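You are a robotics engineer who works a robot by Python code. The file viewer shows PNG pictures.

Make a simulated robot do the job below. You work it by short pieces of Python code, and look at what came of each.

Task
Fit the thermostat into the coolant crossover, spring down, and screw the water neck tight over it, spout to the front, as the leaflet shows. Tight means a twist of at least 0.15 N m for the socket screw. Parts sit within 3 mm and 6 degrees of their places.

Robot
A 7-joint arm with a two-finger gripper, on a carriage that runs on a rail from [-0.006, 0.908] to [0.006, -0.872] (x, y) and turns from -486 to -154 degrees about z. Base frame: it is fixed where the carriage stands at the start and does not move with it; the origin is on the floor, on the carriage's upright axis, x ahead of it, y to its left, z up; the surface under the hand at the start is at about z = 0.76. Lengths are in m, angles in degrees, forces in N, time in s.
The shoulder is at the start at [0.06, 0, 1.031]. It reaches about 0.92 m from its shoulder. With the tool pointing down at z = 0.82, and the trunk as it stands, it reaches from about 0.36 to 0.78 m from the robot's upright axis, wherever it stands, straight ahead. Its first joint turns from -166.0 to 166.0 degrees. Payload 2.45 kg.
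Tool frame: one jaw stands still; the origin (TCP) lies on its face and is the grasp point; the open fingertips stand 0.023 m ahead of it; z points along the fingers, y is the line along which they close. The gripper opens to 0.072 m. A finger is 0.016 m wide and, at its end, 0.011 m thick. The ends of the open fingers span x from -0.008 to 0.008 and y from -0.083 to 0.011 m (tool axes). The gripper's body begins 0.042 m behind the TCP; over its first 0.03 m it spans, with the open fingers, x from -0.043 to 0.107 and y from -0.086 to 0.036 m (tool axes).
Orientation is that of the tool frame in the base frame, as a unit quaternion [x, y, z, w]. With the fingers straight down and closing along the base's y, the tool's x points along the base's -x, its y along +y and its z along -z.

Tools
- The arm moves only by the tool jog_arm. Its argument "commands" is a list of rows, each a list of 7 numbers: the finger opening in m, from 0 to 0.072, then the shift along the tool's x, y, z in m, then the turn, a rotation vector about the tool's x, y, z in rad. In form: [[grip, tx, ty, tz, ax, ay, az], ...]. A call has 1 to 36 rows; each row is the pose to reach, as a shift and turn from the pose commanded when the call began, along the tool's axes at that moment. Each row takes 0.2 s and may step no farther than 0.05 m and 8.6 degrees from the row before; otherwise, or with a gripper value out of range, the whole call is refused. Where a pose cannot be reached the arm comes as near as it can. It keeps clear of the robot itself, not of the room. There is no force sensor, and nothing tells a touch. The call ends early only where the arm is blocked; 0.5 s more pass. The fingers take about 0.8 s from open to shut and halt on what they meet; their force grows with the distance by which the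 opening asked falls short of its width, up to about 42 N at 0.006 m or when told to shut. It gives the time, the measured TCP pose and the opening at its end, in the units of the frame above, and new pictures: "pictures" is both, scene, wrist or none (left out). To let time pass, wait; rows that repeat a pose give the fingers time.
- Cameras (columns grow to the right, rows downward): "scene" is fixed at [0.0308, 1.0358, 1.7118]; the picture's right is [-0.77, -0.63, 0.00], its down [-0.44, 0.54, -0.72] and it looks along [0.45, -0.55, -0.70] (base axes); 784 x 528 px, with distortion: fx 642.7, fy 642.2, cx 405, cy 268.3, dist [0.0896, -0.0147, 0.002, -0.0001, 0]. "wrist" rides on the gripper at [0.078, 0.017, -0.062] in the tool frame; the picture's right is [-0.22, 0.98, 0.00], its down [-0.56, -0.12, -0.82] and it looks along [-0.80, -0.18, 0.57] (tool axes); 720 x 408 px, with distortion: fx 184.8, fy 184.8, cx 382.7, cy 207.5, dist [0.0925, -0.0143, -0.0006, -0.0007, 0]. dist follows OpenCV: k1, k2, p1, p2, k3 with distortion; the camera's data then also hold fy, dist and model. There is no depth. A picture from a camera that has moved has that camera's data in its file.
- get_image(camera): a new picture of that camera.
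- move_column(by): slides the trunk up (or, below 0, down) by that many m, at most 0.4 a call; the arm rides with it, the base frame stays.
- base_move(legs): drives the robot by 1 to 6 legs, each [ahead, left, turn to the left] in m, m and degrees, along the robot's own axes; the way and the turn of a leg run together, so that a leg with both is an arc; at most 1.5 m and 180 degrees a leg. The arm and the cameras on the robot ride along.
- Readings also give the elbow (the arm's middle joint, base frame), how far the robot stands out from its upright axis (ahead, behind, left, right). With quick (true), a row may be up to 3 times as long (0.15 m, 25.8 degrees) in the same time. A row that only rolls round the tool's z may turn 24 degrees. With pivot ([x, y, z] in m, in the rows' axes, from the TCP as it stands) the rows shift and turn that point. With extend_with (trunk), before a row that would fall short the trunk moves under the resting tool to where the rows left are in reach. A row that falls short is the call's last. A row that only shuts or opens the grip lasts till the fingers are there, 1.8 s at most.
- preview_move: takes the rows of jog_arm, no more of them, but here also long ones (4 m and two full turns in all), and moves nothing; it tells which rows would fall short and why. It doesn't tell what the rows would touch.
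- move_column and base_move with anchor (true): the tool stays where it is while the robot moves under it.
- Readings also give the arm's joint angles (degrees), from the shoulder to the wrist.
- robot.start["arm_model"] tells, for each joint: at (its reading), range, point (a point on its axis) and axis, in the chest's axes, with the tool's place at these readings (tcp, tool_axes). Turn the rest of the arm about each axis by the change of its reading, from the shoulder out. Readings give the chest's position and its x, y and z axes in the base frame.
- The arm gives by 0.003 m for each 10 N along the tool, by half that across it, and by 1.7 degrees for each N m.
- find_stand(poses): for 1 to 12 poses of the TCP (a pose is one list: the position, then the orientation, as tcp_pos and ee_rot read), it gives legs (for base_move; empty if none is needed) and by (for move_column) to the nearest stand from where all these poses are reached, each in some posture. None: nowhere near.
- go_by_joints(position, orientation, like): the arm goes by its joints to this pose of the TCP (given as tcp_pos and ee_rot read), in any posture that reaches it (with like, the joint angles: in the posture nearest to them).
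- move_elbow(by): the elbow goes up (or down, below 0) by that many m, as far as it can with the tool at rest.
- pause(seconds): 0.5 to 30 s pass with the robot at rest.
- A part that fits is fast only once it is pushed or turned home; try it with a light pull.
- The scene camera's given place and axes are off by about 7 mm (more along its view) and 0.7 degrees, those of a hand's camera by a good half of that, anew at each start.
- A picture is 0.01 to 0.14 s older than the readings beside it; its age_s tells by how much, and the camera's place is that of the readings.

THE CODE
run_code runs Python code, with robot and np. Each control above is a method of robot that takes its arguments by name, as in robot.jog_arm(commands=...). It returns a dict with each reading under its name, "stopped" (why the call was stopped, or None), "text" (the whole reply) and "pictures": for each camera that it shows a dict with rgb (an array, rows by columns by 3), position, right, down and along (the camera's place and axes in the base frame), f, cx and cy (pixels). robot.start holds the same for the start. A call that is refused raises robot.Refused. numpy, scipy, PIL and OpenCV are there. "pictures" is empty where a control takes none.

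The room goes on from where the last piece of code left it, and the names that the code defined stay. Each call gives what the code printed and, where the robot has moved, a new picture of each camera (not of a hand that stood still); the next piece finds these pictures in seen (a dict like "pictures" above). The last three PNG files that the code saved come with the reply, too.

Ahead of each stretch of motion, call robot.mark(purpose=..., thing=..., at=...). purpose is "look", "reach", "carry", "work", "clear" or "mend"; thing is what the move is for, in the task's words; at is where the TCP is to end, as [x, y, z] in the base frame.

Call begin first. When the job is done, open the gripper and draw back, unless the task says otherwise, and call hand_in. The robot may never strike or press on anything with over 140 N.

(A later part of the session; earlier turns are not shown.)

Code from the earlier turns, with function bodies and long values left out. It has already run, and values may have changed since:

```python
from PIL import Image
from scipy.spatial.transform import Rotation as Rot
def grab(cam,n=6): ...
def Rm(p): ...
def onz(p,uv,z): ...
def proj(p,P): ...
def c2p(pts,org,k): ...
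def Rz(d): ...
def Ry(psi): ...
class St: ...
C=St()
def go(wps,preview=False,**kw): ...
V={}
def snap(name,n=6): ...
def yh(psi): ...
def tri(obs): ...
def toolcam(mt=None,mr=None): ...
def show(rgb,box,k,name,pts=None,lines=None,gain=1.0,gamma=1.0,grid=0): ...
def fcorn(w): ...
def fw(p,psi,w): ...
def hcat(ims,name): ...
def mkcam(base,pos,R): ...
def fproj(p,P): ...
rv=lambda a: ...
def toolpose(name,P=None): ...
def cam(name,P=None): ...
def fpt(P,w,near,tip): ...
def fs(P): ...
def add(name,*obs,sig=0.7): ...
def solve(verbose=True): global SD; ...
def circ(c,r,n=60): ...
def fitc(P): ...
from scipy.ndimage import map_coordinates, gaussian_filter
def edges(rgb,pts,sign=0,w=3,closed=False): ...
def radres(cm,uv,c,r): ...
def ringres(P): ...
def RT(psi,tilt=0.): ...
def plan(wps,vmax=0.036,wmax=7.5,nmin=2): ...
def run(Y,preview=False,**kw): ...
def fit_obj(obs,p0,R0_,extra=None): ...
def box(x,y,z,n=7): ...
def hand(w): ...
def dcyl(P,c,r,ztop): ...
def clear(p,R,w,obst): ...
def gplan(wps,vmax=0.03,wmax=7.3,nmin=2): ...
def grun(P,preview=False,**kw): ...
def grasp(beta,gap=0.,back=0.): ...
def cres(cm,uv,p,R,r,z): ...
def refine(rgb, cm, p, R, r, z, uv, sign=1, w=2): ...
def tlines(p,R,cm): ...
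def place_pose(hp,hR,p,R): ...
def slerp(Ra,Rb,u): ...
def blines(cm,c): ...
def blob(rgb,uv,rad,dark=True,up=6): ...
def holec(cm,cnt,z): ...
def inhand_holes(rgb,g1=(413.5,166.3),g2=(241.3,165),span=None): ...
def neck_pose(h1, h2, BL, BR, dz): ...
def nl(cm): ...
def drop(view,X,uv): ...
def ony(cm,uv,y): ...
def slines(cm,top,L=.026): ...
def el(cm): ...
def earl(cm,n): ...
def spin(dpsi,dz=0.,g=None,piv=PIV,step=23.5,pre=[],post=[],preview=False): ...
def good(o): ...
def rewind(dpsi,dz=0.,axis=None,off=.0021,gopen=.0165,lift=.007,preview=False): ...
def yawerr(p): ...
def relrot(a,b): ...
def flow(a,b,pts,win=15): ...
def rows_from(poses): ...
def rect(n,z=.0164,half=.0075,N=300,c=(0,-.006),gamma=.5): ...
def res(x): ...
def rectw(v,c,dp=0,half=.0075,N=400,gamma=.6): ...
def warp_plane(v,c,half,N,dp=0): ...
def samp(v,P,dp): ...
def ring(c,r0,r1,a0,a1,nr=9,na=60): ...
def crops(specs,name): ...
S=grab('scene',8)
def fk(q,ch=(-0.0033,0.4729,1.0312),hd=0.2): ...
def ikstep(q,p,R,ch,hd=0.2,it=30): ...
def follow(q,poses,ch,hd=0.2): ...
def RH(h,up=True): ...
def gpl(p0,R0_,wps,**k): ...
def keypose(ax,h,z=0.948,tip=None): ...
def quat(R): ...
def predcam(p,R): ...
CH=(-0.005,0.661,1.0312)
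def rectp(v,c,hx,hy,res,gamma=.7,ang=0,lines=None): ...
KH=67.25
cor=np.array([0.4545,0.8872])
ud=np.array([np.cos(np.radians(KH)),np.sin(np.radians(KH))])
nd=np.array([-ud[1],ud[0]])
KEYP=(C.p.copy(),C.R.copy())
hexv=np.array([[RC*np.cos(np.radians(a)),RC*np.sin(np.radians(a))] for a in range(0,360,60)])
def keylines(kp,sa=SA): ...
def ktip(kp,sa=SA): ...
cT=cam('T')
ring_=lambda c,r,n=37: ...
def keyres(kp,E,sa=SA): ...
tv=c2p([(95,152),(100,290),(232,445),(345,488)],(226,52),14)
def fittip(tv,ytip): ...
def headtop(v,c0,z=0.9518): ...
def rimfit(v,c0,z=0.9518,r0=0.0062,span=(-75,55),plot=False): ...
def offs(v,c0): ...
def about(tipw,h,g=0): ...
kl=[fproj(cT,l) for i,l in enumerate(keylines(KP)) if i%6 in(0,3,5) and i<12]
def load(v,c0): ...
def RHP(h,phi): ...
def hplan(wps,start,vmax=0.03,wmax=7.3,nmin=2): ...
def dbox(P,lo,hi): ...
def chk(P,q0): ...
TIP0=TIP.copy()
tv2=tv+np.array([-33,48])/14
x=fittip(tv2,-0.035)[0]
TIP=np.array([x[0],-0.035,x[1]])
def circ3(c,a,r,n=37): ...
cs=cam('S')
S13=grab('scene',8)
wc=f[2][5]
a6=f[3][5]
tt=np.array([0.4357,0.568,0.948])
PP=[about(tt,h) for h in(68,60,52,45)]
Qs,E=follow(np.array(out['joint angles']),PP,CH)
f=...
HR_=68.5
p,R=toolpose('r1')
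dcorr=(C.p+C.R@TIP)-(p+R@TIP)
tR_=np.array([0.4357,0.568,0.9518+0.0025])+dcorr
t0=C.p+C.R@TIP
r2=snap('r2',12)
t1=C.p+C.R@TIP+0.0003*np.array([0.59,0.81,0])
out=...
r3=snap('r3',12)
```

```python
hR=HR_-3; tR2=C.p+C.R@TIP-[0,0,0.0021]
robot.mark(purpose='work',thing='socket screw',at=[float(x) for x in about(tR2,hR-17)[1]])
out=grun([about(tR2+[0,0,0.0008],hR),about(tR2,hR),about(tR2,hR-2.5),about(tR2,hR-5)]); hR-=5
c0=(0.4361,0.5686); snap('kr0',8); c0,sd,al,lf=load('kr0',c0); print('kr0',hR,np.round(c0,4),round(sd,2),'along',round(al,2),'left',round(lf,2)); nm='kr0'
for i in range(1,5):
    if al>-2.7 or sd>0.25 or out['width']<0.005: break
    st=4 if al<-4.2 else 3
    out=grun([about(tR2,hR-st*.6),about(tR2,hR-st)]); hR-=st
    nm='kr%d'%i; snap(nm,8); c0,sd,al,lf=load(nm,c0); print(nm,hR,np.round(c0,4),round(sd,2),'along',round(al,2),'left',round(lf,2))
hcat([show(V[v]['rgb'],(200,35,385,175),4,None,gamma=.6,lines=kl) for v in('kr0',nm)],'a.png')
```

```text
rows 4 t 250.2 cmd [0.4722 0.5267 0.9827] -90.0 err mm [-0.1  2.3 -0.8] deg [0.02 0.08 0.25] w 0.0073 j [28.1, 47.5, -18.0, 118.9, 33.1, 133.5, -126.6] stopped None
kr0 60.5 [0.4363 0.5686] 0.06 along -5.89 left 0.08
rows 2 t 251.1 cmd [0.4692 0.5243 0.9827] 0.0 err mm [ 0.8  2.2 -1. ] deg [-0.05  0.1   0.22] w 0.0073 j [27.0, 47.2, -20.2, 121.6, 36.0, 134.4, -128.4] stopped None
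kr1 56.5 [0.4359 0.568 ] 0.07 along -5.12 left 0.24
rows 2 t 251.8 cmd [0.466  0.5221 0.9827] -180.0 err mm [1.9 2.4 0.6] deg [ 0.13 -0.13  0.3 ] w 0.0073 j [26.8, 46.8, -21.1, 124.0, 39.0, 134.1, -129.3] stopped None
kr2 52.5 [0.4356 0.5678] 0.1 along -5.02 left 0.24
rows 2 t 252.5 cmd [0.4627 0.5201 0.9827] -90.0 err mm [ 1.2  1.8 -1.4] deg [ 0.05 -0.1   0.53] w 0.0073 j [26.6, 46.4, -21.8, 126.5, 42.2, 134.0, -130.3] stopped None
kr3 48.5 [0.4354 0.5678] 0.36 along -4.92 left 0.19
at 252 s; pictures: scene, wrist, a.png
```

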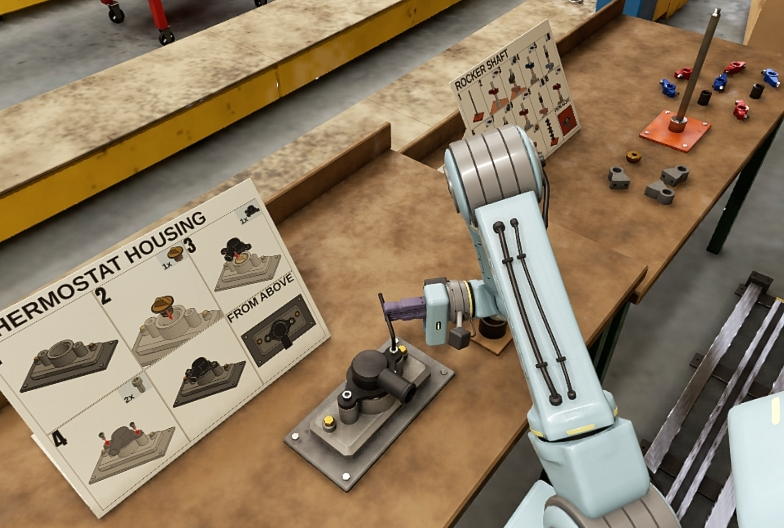

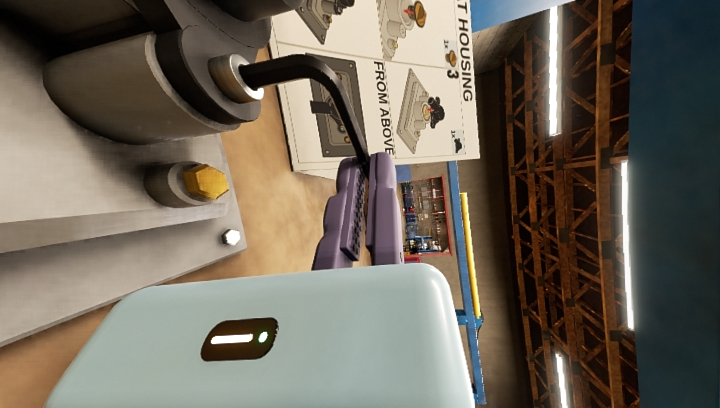

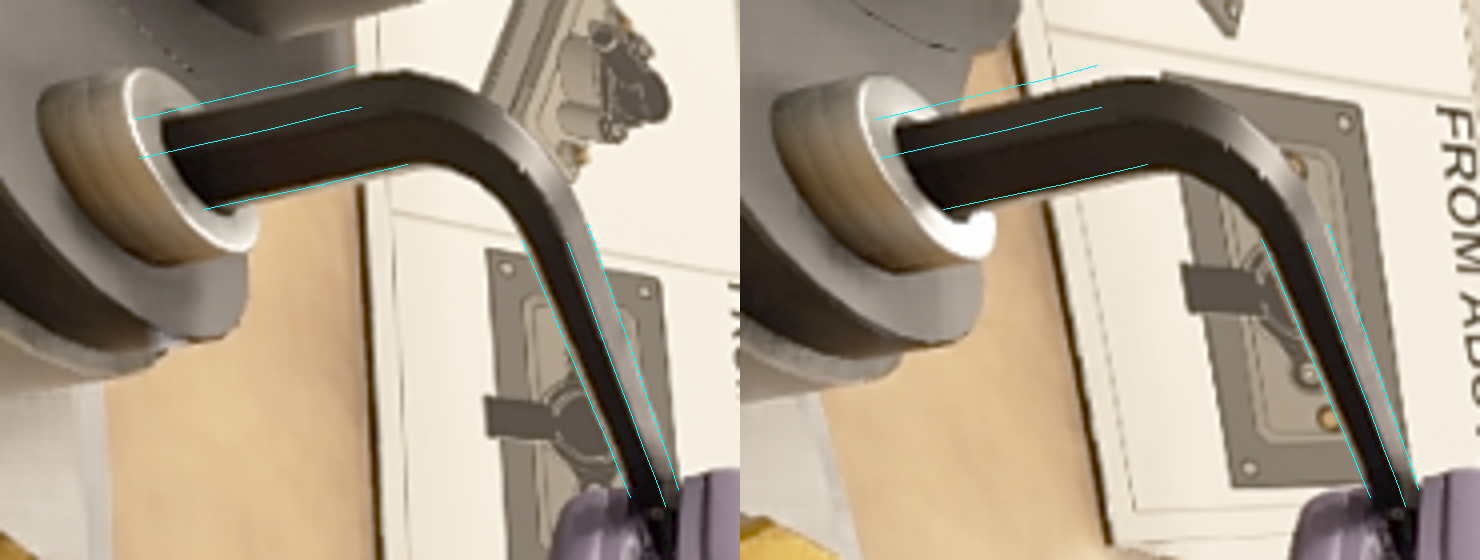

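```python
def keyedge(v):
    """row of the key's two silhouette/face edges on the short arm -> shift along tool z (mm) against TIP0"""
    g=gaussian_filter(V[v]['rgb'].astype(float).mean(2),0.6); r=[]
    for t in np.linspace(0.012,0.02,9):
        zz=np.linspace(-0.006,0.002,161); a,z=hexv[4]
        P=np.array([[TIP0[0]+a,-0.003-t,TIP0[2]+z+q] for q in zz]); uv=fproj(cT,P); s=map_coordinates(g,[uv[:,1],uv[:,0]],order=3)
        d=-np.gradient(np.log(s+15)); 
        i=np.argmax(d>0.55*d.max()) if False else np.argmax(d); r.append(zz[i])
    return np.median(r)*1e3
def headedge(v):
    g=gaussian_filter(V[v]['rgb'].astype(float).mean(2),0.6); r=[]
    return None
for v in ['k5','k8','k9','kl0','kl1','kl2','kl3','k10','r1','r2','r3','kr0','kr1','kr2','kr3']: print(v,round(keyedge(v),2),end='; ')
ims=[show(V[v]['rgb'],(200,45,290,112),5.5,None,gamma=.6) for v in('kr0','kr1','kr3')]; hcat(ims,'a.png')
rectp('k1',(0.43,0.55,0.895),0.06,0.05,0.00015,gamma=.8).save('b.png')
rectp('kr3',(0.43,0.55,0.895),0.06,0.05,0.00015,gamma=.8).save('c.png')
```

```text
k5 -0.75; k8 -0.9; k9 -1.25; kl0 -3.75; kl1 -3.8; kl2 -4.55; kl3 -5.0; k10 -3.95; r1 -3.55; r2 -3.5; r3 -3.5; kr0 -3.75; kr1 -4.6; kr2 -4.7; kr3 -5.0;
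at 252 s; pictures: a.png, b.png, c.png
```

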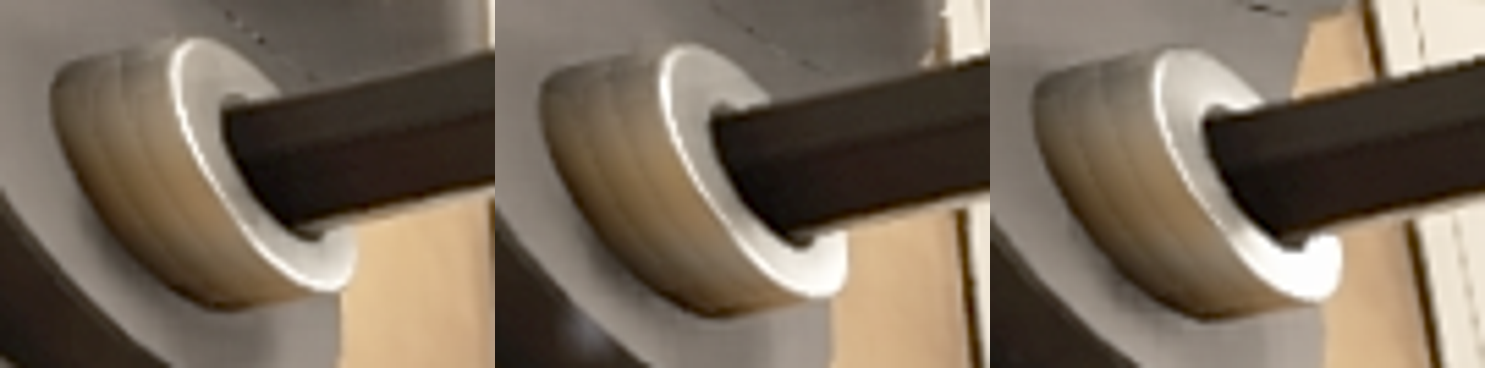

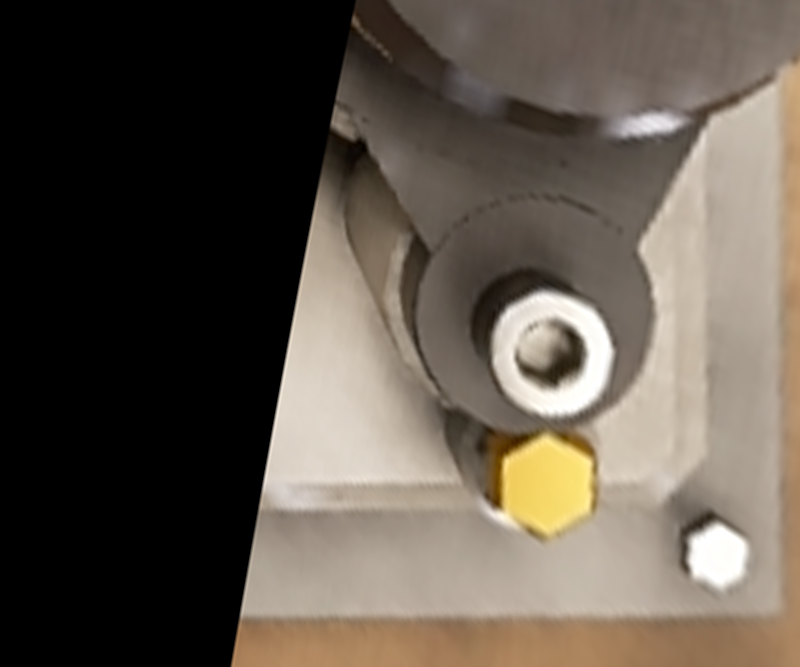

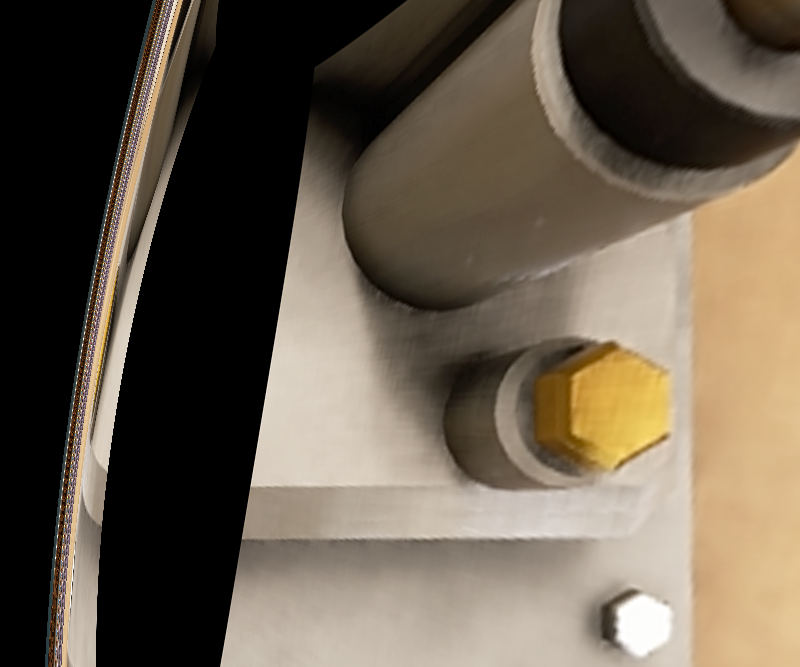

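```python
chk([about(tR2,h) for h in(43,38,33,28,24)],out['joint angles'])
for i in range(4,8):
    out=grun([about(tR2,hR-3),about(tR2,hR-5)]); hR-=5
    nm='kr%d'%i; snap(nm,8); c0,sd,al,lf=load(nm,(0.4354,0.5678)); ke=keyedge(nm); print(nm,hR,np.round(c0,4),round(sd,2),'along',round(al,2),'left',round(lf,2),'key',ke)
    if ke<-5.8 or out['width']<0.005 or out['stopped']: break
hcat([show(V[v]['rgb'],(200,35,385,175),4,None,gamma=.6,lines=kl) for v in('kr3',nm)],'a.png')
```

```text
[0.458 0.518 0.983] [  26   46  -23  130   47  134 -132] 0.0 wrist [0.33 0.39 0.98] leaf 0.29 {'body-cast': 8, 'key-ears': 0}
[0.453 0.516 0.983] [  26   46  -24  134   51  134 -134] 0.0 wrist [0.31 0.4  0.98] leaf 0.3 {'body-cast': 5, 'key-ears': 0}
[0.449 0.515 0.983] [  26   45  -24  137   54  135 -136] 0.0 wrist [0.3  0.42 0.98] leaf 0.32 {'body-cast': 2, 'key-ears': 0}
[0.444 0.514 0.983] [  25   45  -24  140   58  136 -138] 0.0 wrist [0.28 0.43 0.98] leaf 0.33 {'body-cast': 0, 'cam-spout': 15, 'key-ears': 0}
[0.44  0.513 0.983] [  25   45  -24  143   61  137 -139] 0.0 wrist [0.27 0.44 0.98] leaf 0.33 {'body-cast': 0, 'cam-spout': 10, 'key-ears': 0}
rows 2 t 253.1 cmd [0.4584 0.518  0.9827] -90.0 err mm [ 1.8  2.1 -0.4] deg [ 0.07 -0.03  0.58] w 0.0073 j [26.1, 45.8, -23.0, 129.8, 46.3, 133.7, -131.4] stopped None
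kr4 43.5 [0.4349 0.5674] 0.49 along -4.66 left 0.28 key -5.5
rows 2 t 253.9 cmd [0.4539 0.5162 0.9827] -90.0 err mm [2.1 2.4 0.1] deg [0.29 0.04 0.22] w 0.0073 j [26.1, 45.5, -23.2, 133.1, 50.4, 134.1, -133.2] stopped None
kr5 38.5 [0.4363 0.5672] 0.85 along -5.03 left 1.24 key -6.0
at 254 s; pictures: scene, wrist, a.png
```

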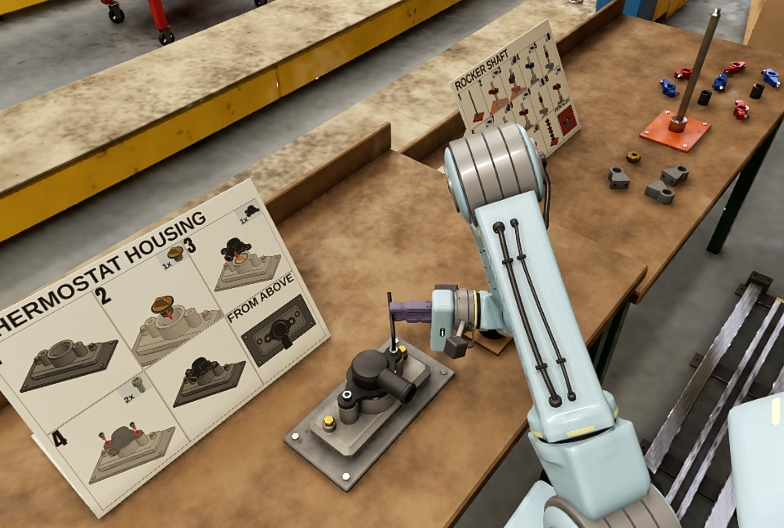

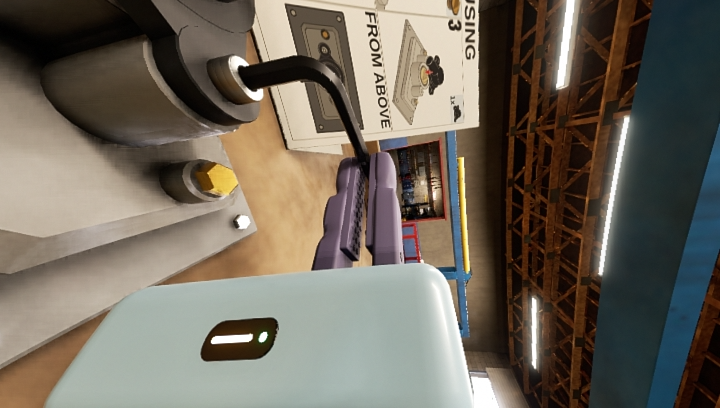

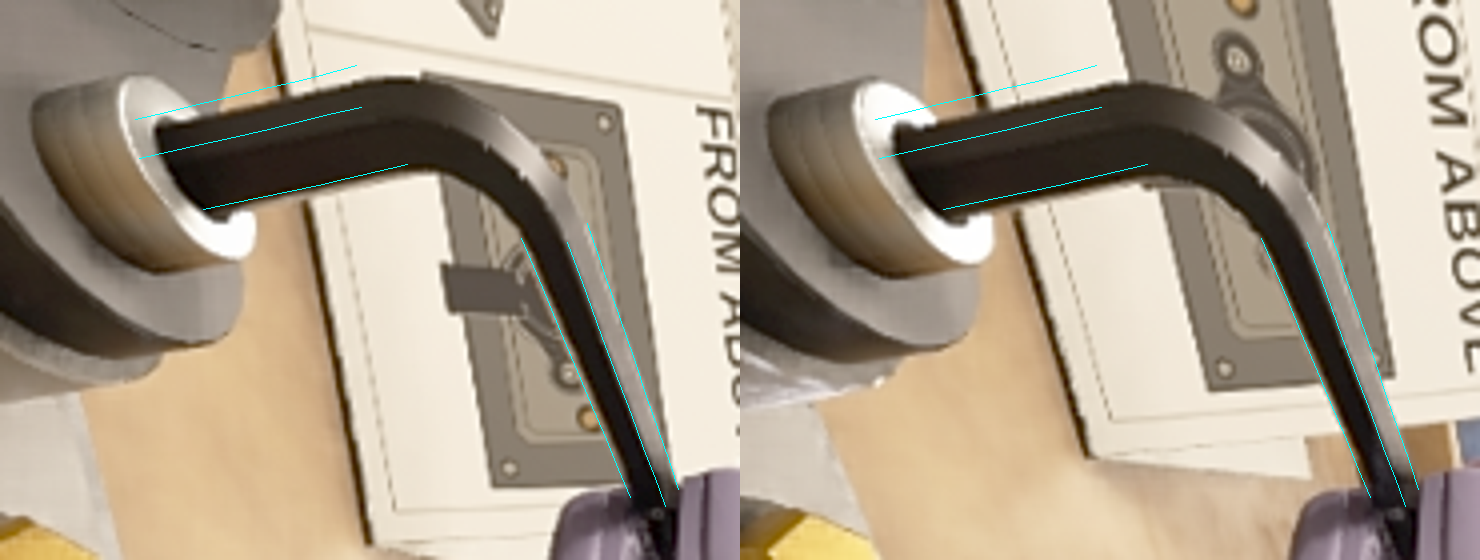

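```python
fw_=RH(hR+4)[:,2]*0.0013
P1=[about(tR2+fw_*.5,hR+2),about(tR2+fw_,hR+4.5),about(tR2+fw_+[0,0,0.002],hR+4.5),about(tR2+fw_+[0,0,0.009],hR+4.5)]
# the key has swivelled about 4.7 degrees about the closing line: tilt the hand so that it lies level
SW=4.7
Rk=KEYP[1]@Rot.from_euler('y',-SW,degrees=True).as_matrix()
kc=np.array([0.052,0,-0.052*np.tan(np.radians(SW))]); print('key slope',(Rk@kc)[2])
gp=np.array([0,-0.003,0.0205])
pback=KEYP[0]+KEYP[1]@gp-Rk@gp-np.r_[nd*0.002,0]
sv=(C.p.copy(),C.R.copy()); C.p,C.R=P1[-1][1],P1[-1][2]
rvk=Rot.from_matrix(Rk@C.R.T).as_rotvec(); Ri=lambda a:Rot.from_rotvec(a*rvk).as_matrix()@P1[-1][2]
print(np.degrees(np.linalg.norm(rvk)))
P2=gplan([(C.p+[0.002,0,0.035],Ri(0.03),0),(np.array([0.47,0.56,1.055]),Ri(0.25),0),(np.array([0.47,0.70,1.045]),Ri(0.6),0),(np.array([0.469,0.87,0.975]),Ri(0.92),0),(pback+[0,0,0.04],Rk,0),(pback+[0,0,0.012],Rk,0)],vmax=0.035)
C.p,C.R=sv
print(len(P1+P2)); chk(P1+P2,out['joint angles'])
print(robot.preview_move(commands=rows_from((P1+P2)[:36]))['text'])
```

```text
key slope -6.891969753654729e-19
131.8601466037589
27
[0.456 0.517 0.983] [  26   46  -23  132   49  134 -133] 0.0 wrist [0.32 0.4  0.98] leaf 0.3 {'body-cast': 6, 'key-ears': 0}
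[0.459 0.519 0.983] [  26   46  -23  130   47  134 -132] 0.0 wrist [0.33 0.39 0.98] leaf 0.29 {'body-cast': 7, 'key-dome': 18, 'key-ears': 0}
[0.459 0.519 0.985] [  26   46  -23  130   47  134 -132] 0.0 wrist [0.33 0.39 0.98] leaf 0.29 {'body-cast': 7, 'key-dome': 18, 'key-ears': 0}
[0.459 0.519 0.992] [  26   45  -23  131   47  134 -131] 0.0 wrist [0.33 0.39 0.99] leaf 0.29 {'body-cast': 11, 'key-dome': 18, 'key-ears': 4}
[0.459 0.519 1.   ] [  25   43  -24  130   47  133 -130] 0.0 wrist [0.33 0.39 1.  ] leaf 0.3 {'key-ears': 12}
[0.46  0.519 1.022] [  23   40  -27  130   46  133 -127] 0.0 wrist [0.33 0.39 1.03] leaf 0.3 {}
[0.463 0.521 1.036] [  22   38  -28  128   45  130 -125] 0.0 wrist [0.34 0.39 1.05] leaf 0.31 {}
[0.466 0.529 1.045] [  19   36  -30  126   43  127 -124] 0.0 wrist [0.35 0.39 1.07] leaf 0.3 {}
[0.468 0.542 1.052] [  16   34  -32  124   42  124 -124] 0.0 wrist [0.37 0.39 1.09] leaf 0.3 {}
[0.47  0.556 1.055] [  13   33  -33  123   41  119 -124] 0.0 wrist [0.38 0.4  1.1 ] leaf 0.3 {}
[0.47  0.571 1.055] [   9   31  -34  122   40  115 -124] 0.0 wrist [0.39 0.42 1.12] leaf 0.29 {}
[0.47  0.589 1.054] [   5   30  -36  122   40  110 -124] 0.0 wrist [0.41 0.44 1.13] leaf 0.29 {}
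[0.47  0.61  1.053] [   0   28  -37  122   40  105 -123] 0.0 wrist [0.42 0.46 1.14] leaf 0.28 {}
[0.47  0.633 1.051] [  -5   27  -38  122   40   99 -121] 0.0 wrist [0.43 0.49 1.15] leaf 0.28 {'key-dome': 17}
[0.47  0.657 1.049] [ -11   25  -39  122   41   93 -119] 0.0 wrist [0.43 0.52 1.16] leaf 0.28 {'key-dome': 16}
[0.47  0.682 1.047] [ -17   24  -40  122   41   87 -116] 0.0 wrist [0.44 0.55 1.17] leaf 0.27 {'key-dome': 15}
[0.47  0.708 1.044] [ -23   23  -41  122   40   81 -113] 0.0 wrist [0.45 0.59 1.18] leaf 0.27 {}
[0.47  0.735 1.038] [ -29   23  -41  121   40   74 -110] 0.0 wrist [0.46 0.63 1.18] leaf 0.27 {}
[0.47  0.764 1.028] [ -35   23  -42  121   39   68 -106] 0.0 wrist [0.46 0.67 1.18] leaf 0.26 {}
[0.469 0.794 1.015] [ -41   25  -42  120   37   62 -102] 0.0 wrist [0.46 0.72 1.18] leaf 0.26 {}
[0.469 0.825 1.   ] [-46  27 -42 118  36  58 -98] 0.0 wrist [0.47 0.76 1.17] leaf 0.25 {}
[0.469 0.854 0.984] [-51  30 -42 116  34  55 -94] 0.0 wrist [0.47 0.81 1.16] leaf 0.25 {}
[0.469 0.884 0.967] [-56  33 -42 114  32  52 -91] 0.0 wrist [0.47 0.85 1.15] leaf 0.24 {}
[0.47  0.918 0.947] [-60  38 -42 111  31  51 -87] 0.0 wrist [0.46 0.9  1.13] leaf 0.23 {}
[0.47  0.934 0.923] [-61  41 -41 109  32  49 -86] 0.0 wrist [0.46 0.92 1.1 ] leaf 0.22 {}
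[0.47  0.934 0.902] [-60  43 -39 110  35  47 -88] 0.0 wrist [0.46 0.92 1.08] leaf 0.21 {'fix-bench': 9, 'mov-bench': 9, 'key-bench': 10}
[0.47  0.934 0.895] [-59  44 -38 110  36  46 -88] 0.0 wrist [0.46 0.92 1.08] leaf 0.21 {'fix-bench': 1, 'mov-bench': 1, 'key-bench': 2}
every row is in reach
at 254 s; pictures: scene, wrist
```

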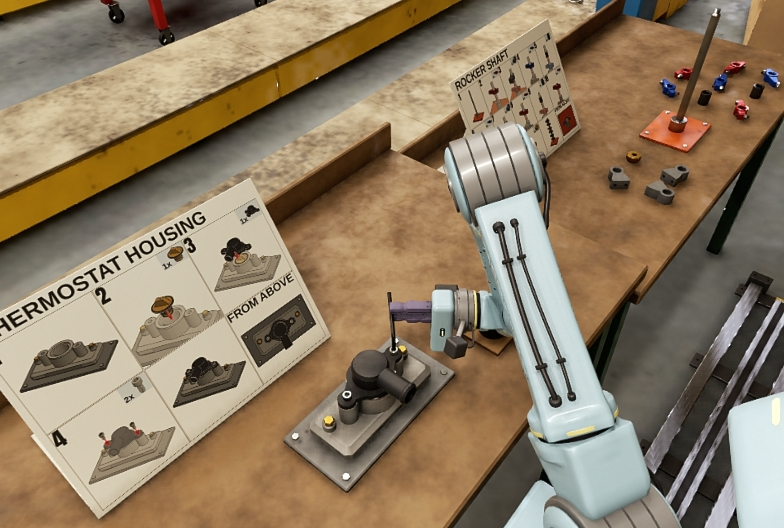

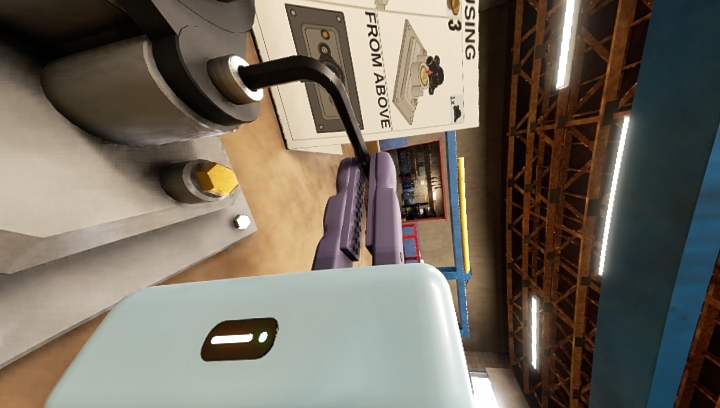

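```python
sv=(C.p.copy(),C.R.copy()); C.p,C.R=P1[-1][1],P1[-1][2]
P2=gplan([(C.p+[0.001,0,0.035],Ri(0.02),0),(np.array([0.47,0.56,1.065]),Ri(0.25),0),(np.array([0.47,0.70,1.06]),Ri(0.6),0),(np.array([0.469,0.87,0.98]),Ri(0.92),0),(pback+[0,0,0.04],Rk,0),(pback+[0,0,0.009],Rk,0)],vmax=0.033)
C.p,C.R=sv
robot.mark(purpose='carry',thing='hex key',at=[float(x) for x in pback])
out=grun(P1+P2)
b1=snap('b1',10); print(keyedge('b1'))
hcat([show(V[v]['rgb'],(200,35,400,185),3.7,None,gamma=.6,lines=kl) for v in('k4','b1')],'a.png')
```

```text
rows 28 t 260.0 cmd [0.4701 0.9336 0.8919] 67.25 err mm [ 0.1  0.1 -1. ] deg [0.02 0.44 0.24] w 0.0073 j [-57.8, 43.8, -36.6, 110.1, 35.6, 45.0, -87.7] stopped None
-6.0
at 260 s; pictures: scene, wrist, a.png
```

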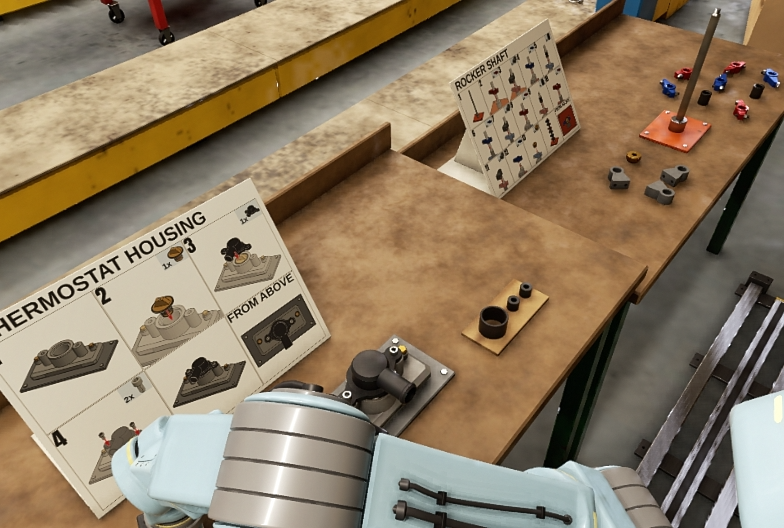

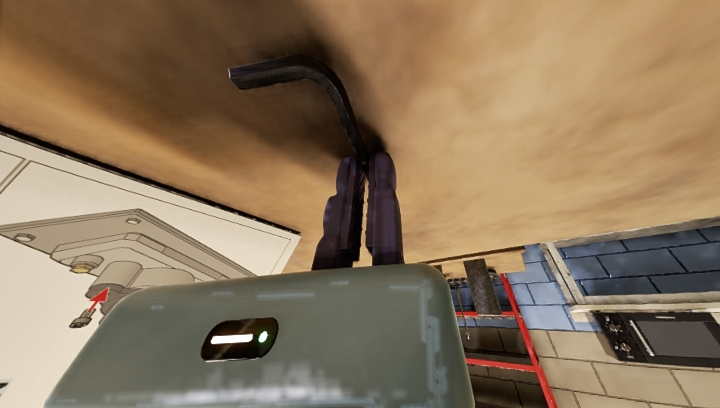

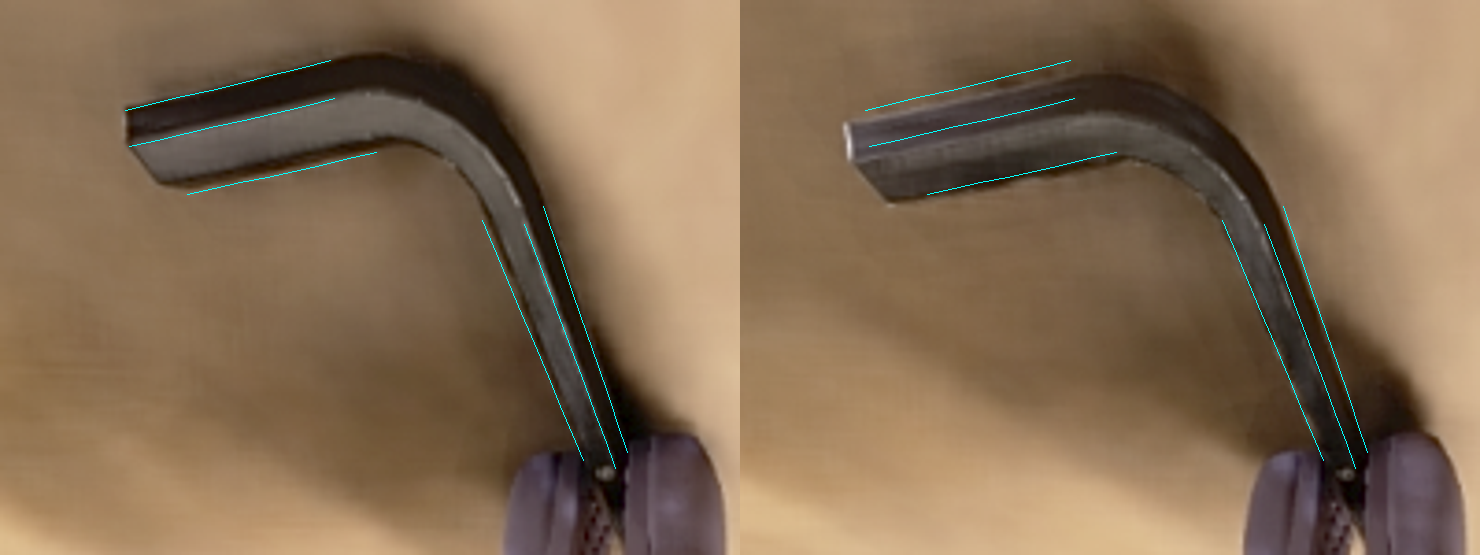

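```python
pd=pback+[0,0,0.0012]
out=grun([(0,pd+[0,0,0.005],Rk),(0,pd+[0,0,0.0012],Rk),(0,pd,Rk)])
pe=np.array([0.42,0.76,1.09])
robot.mark(purpose='clear',thing='hex key',at=[float(x) for x in pe])
P1=[(0.017,pd,Rk),(0.017,pd+np.r_[nd*0.0015,0.003],Rk)]
sv=(C.p.copy(),C.R.copy(),C.g); C.p=P1[-1][1]; C.g=0.017
P2=gplan([(C.p+[0,0,0.04],Rk,0.017),(np.array([0.455,0.88,1.01]),Ry(45),0.04),(pe,Ry(0),0.06)],vmax=0.033)
C.p,C.R,C.g=sv
out=grun(P1+P2)
f1=snap('f1',10); S14=grab('scene',8)
show(f1['rgb'],(100,0,680,200),2.5,'a.png',gamma=.8)
rectp('f1',(*(cor+0.045*ud-0.012*nd),0.866),0.06,0.03,0.00015,ang=KH).save('b.png')
show(S14['rgb'],(270,270,570,510),4,'c.png')
```

```text
rows 3 t 260.8 cmd [0.4701 0.9336 0.8841] 67.25 err mm [-1.2  0.8 -0.8] deg [0.18 0.41 0.08] w 0.0073 j [-57.4, 44.4, -35.8, 110.2, 36.7, 44.0, -88.1] stopped None
rows 17 t 264.9 cmd [0.42 0.76 1.09] 0.0 err mm [ 0.2  0.9 -0.4] deg [0.11 0.23 0.11] w 0.0597 j [-78.7, 26.0, -82.6, 117.8, 9.1, 73.4, -38.1] stopped None
at 265 s; pictures: scene, wrist, a.png, b.png, c.png
```

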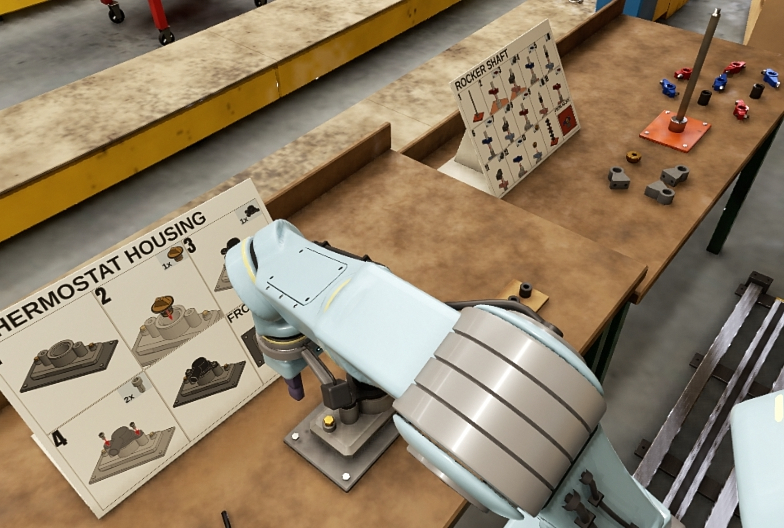

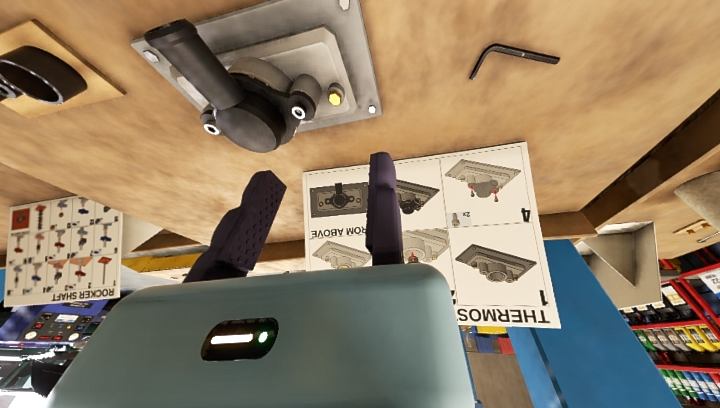

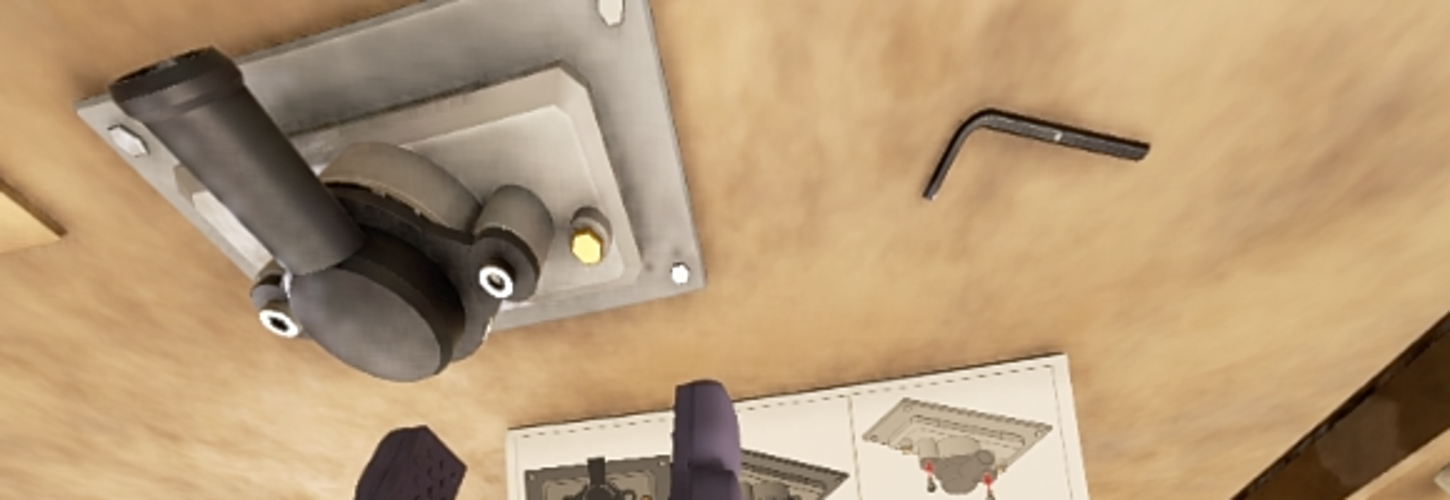

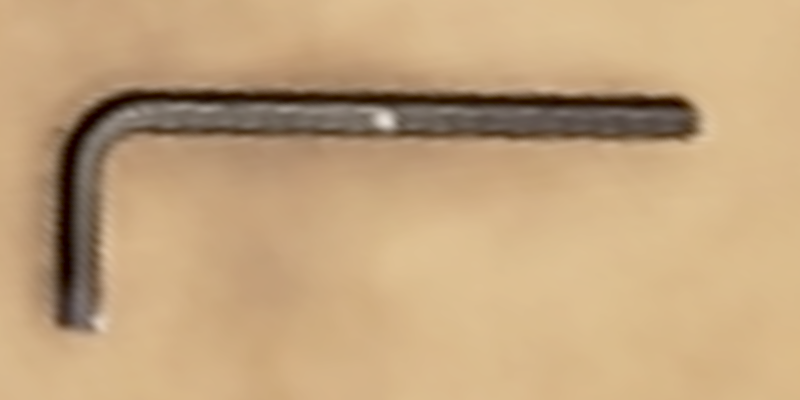

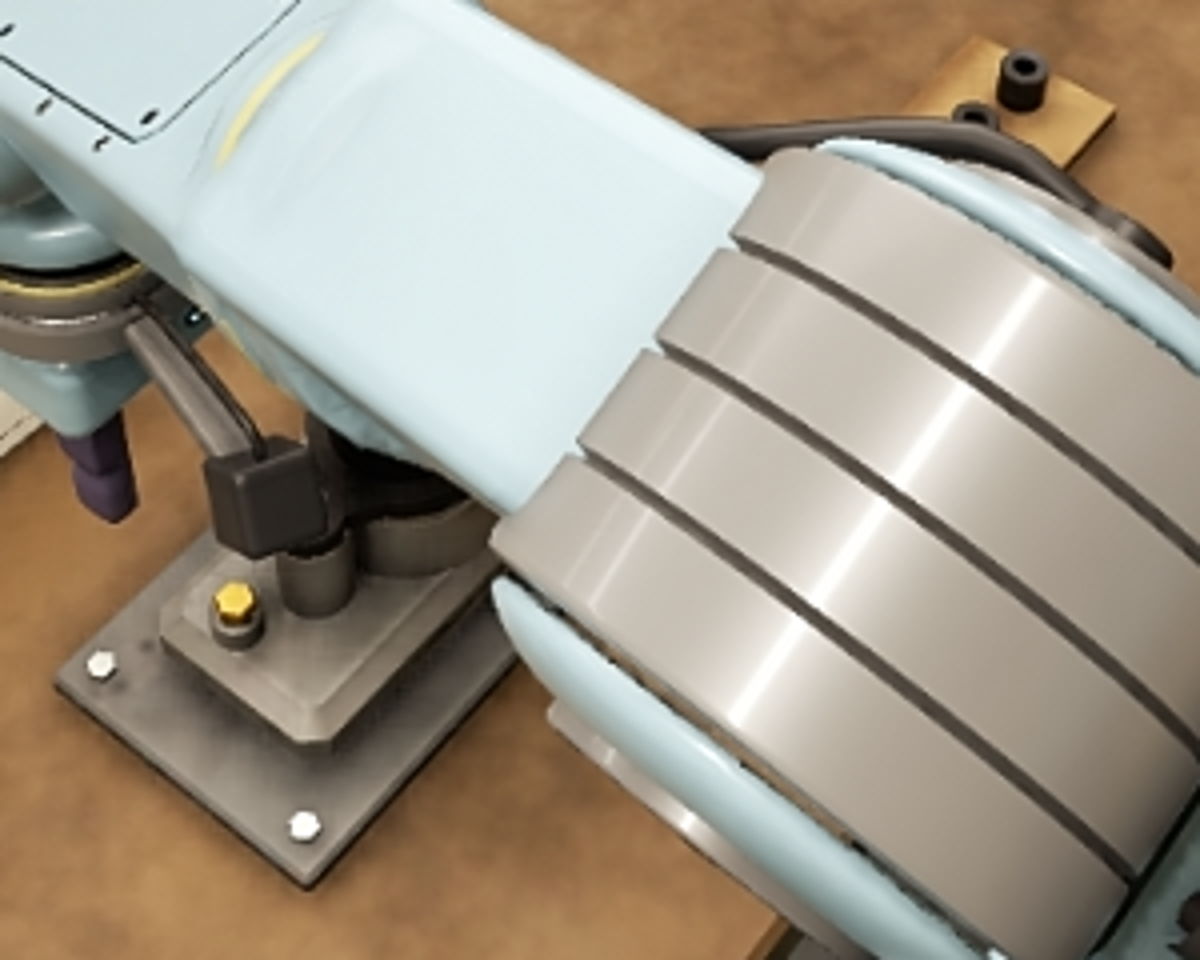

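```python
s0=robot.start['pictures']['scene']['rgb']
dif=np.abs(gaussian_filter(s0.astype(float).mean(2),1)-gaussian_filter(S14['rgb'].astype(float).mean(2),1))
hcat([Image.fromarray(s0),Image.fromarray(np.clip(dif*4,0,255).astype(np.uint8)).convert('RGB')],'a.png')
ear=lambda c:[ring_((*c,0.9436),0.0135),ring_((*c,0.9518),0.0065)]
hcat([rectp(v,(0.436,0.621,0.9436),0.045,0.075,0.0002,gamma=.6,lines=ear((0.4358,0.6729))+ear((0.4366,0.5688))) for v in('k2','f1')],'b.png')
print(np.round(fproj(cam('f1'),[[0.378,0.3755,0.903]]),1))
show(f1['rgb'],(0,0,400,170),3.5,'c.png',gamma=.7,lines=[fproj(cam('f1'),ring_((0.378,0.3755,0.903),0.021))])
```

```text
[[27.  83.7]]
at 265 s; pictures: a.png, b.png, c.png
```

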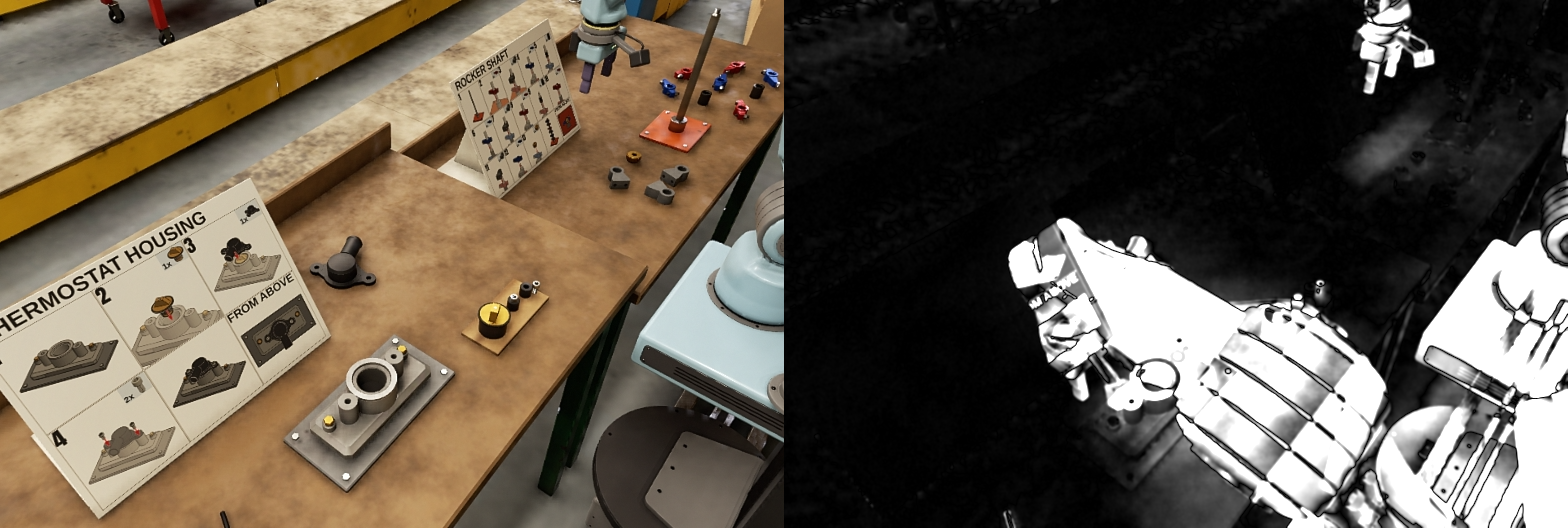

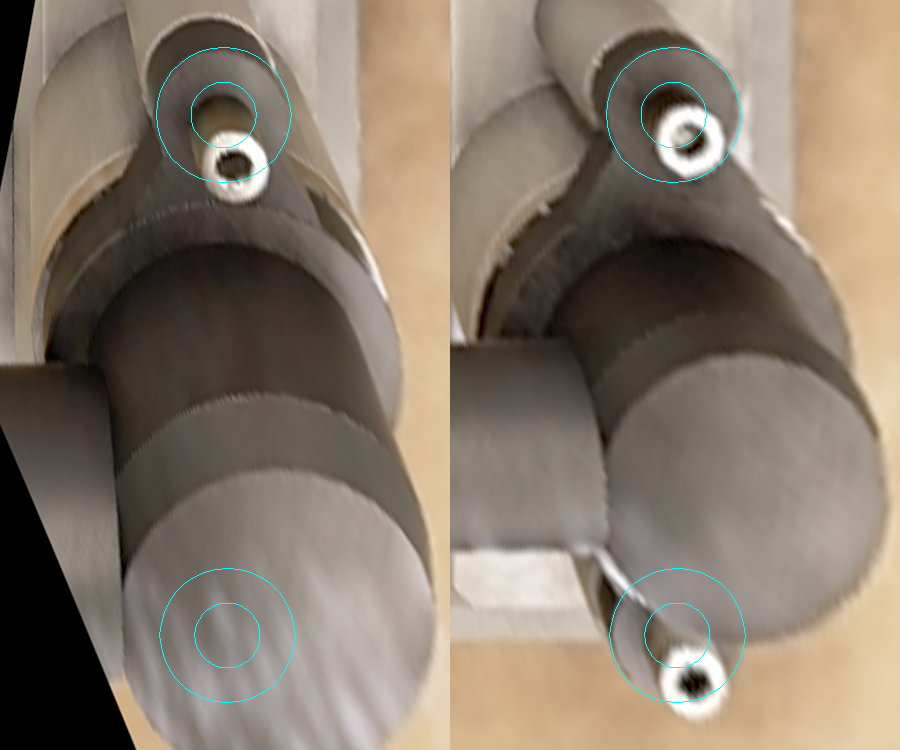

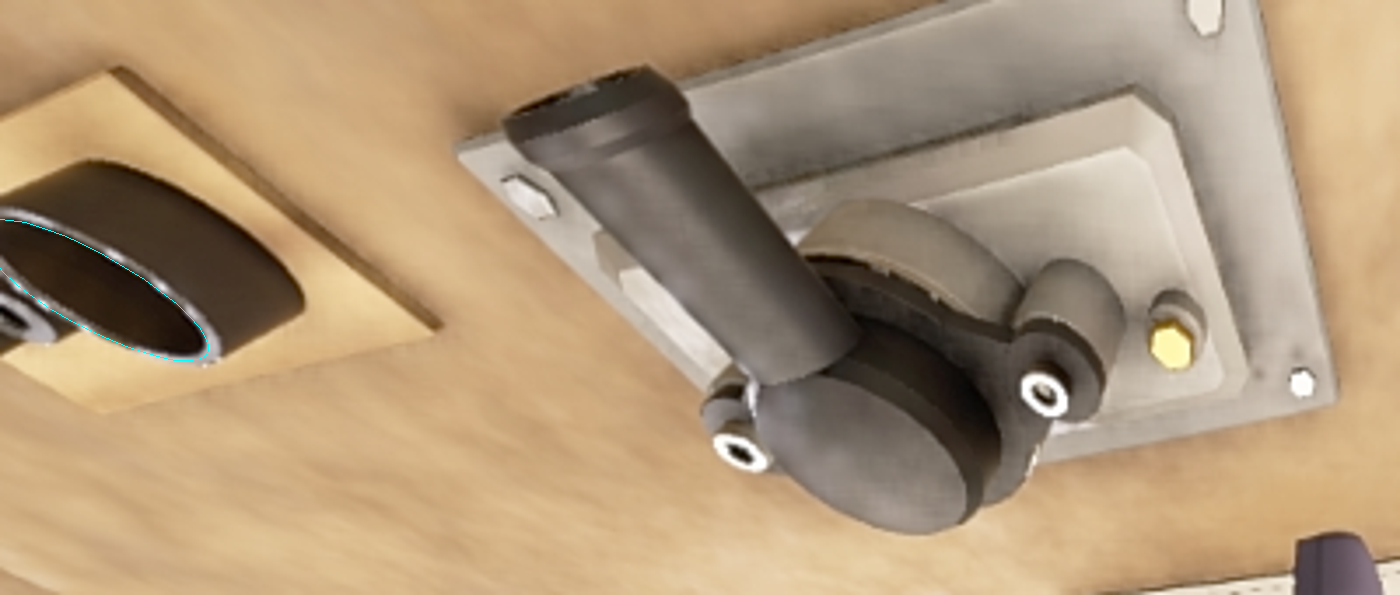

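Request:
hand_in()

```text
Handed in.
```

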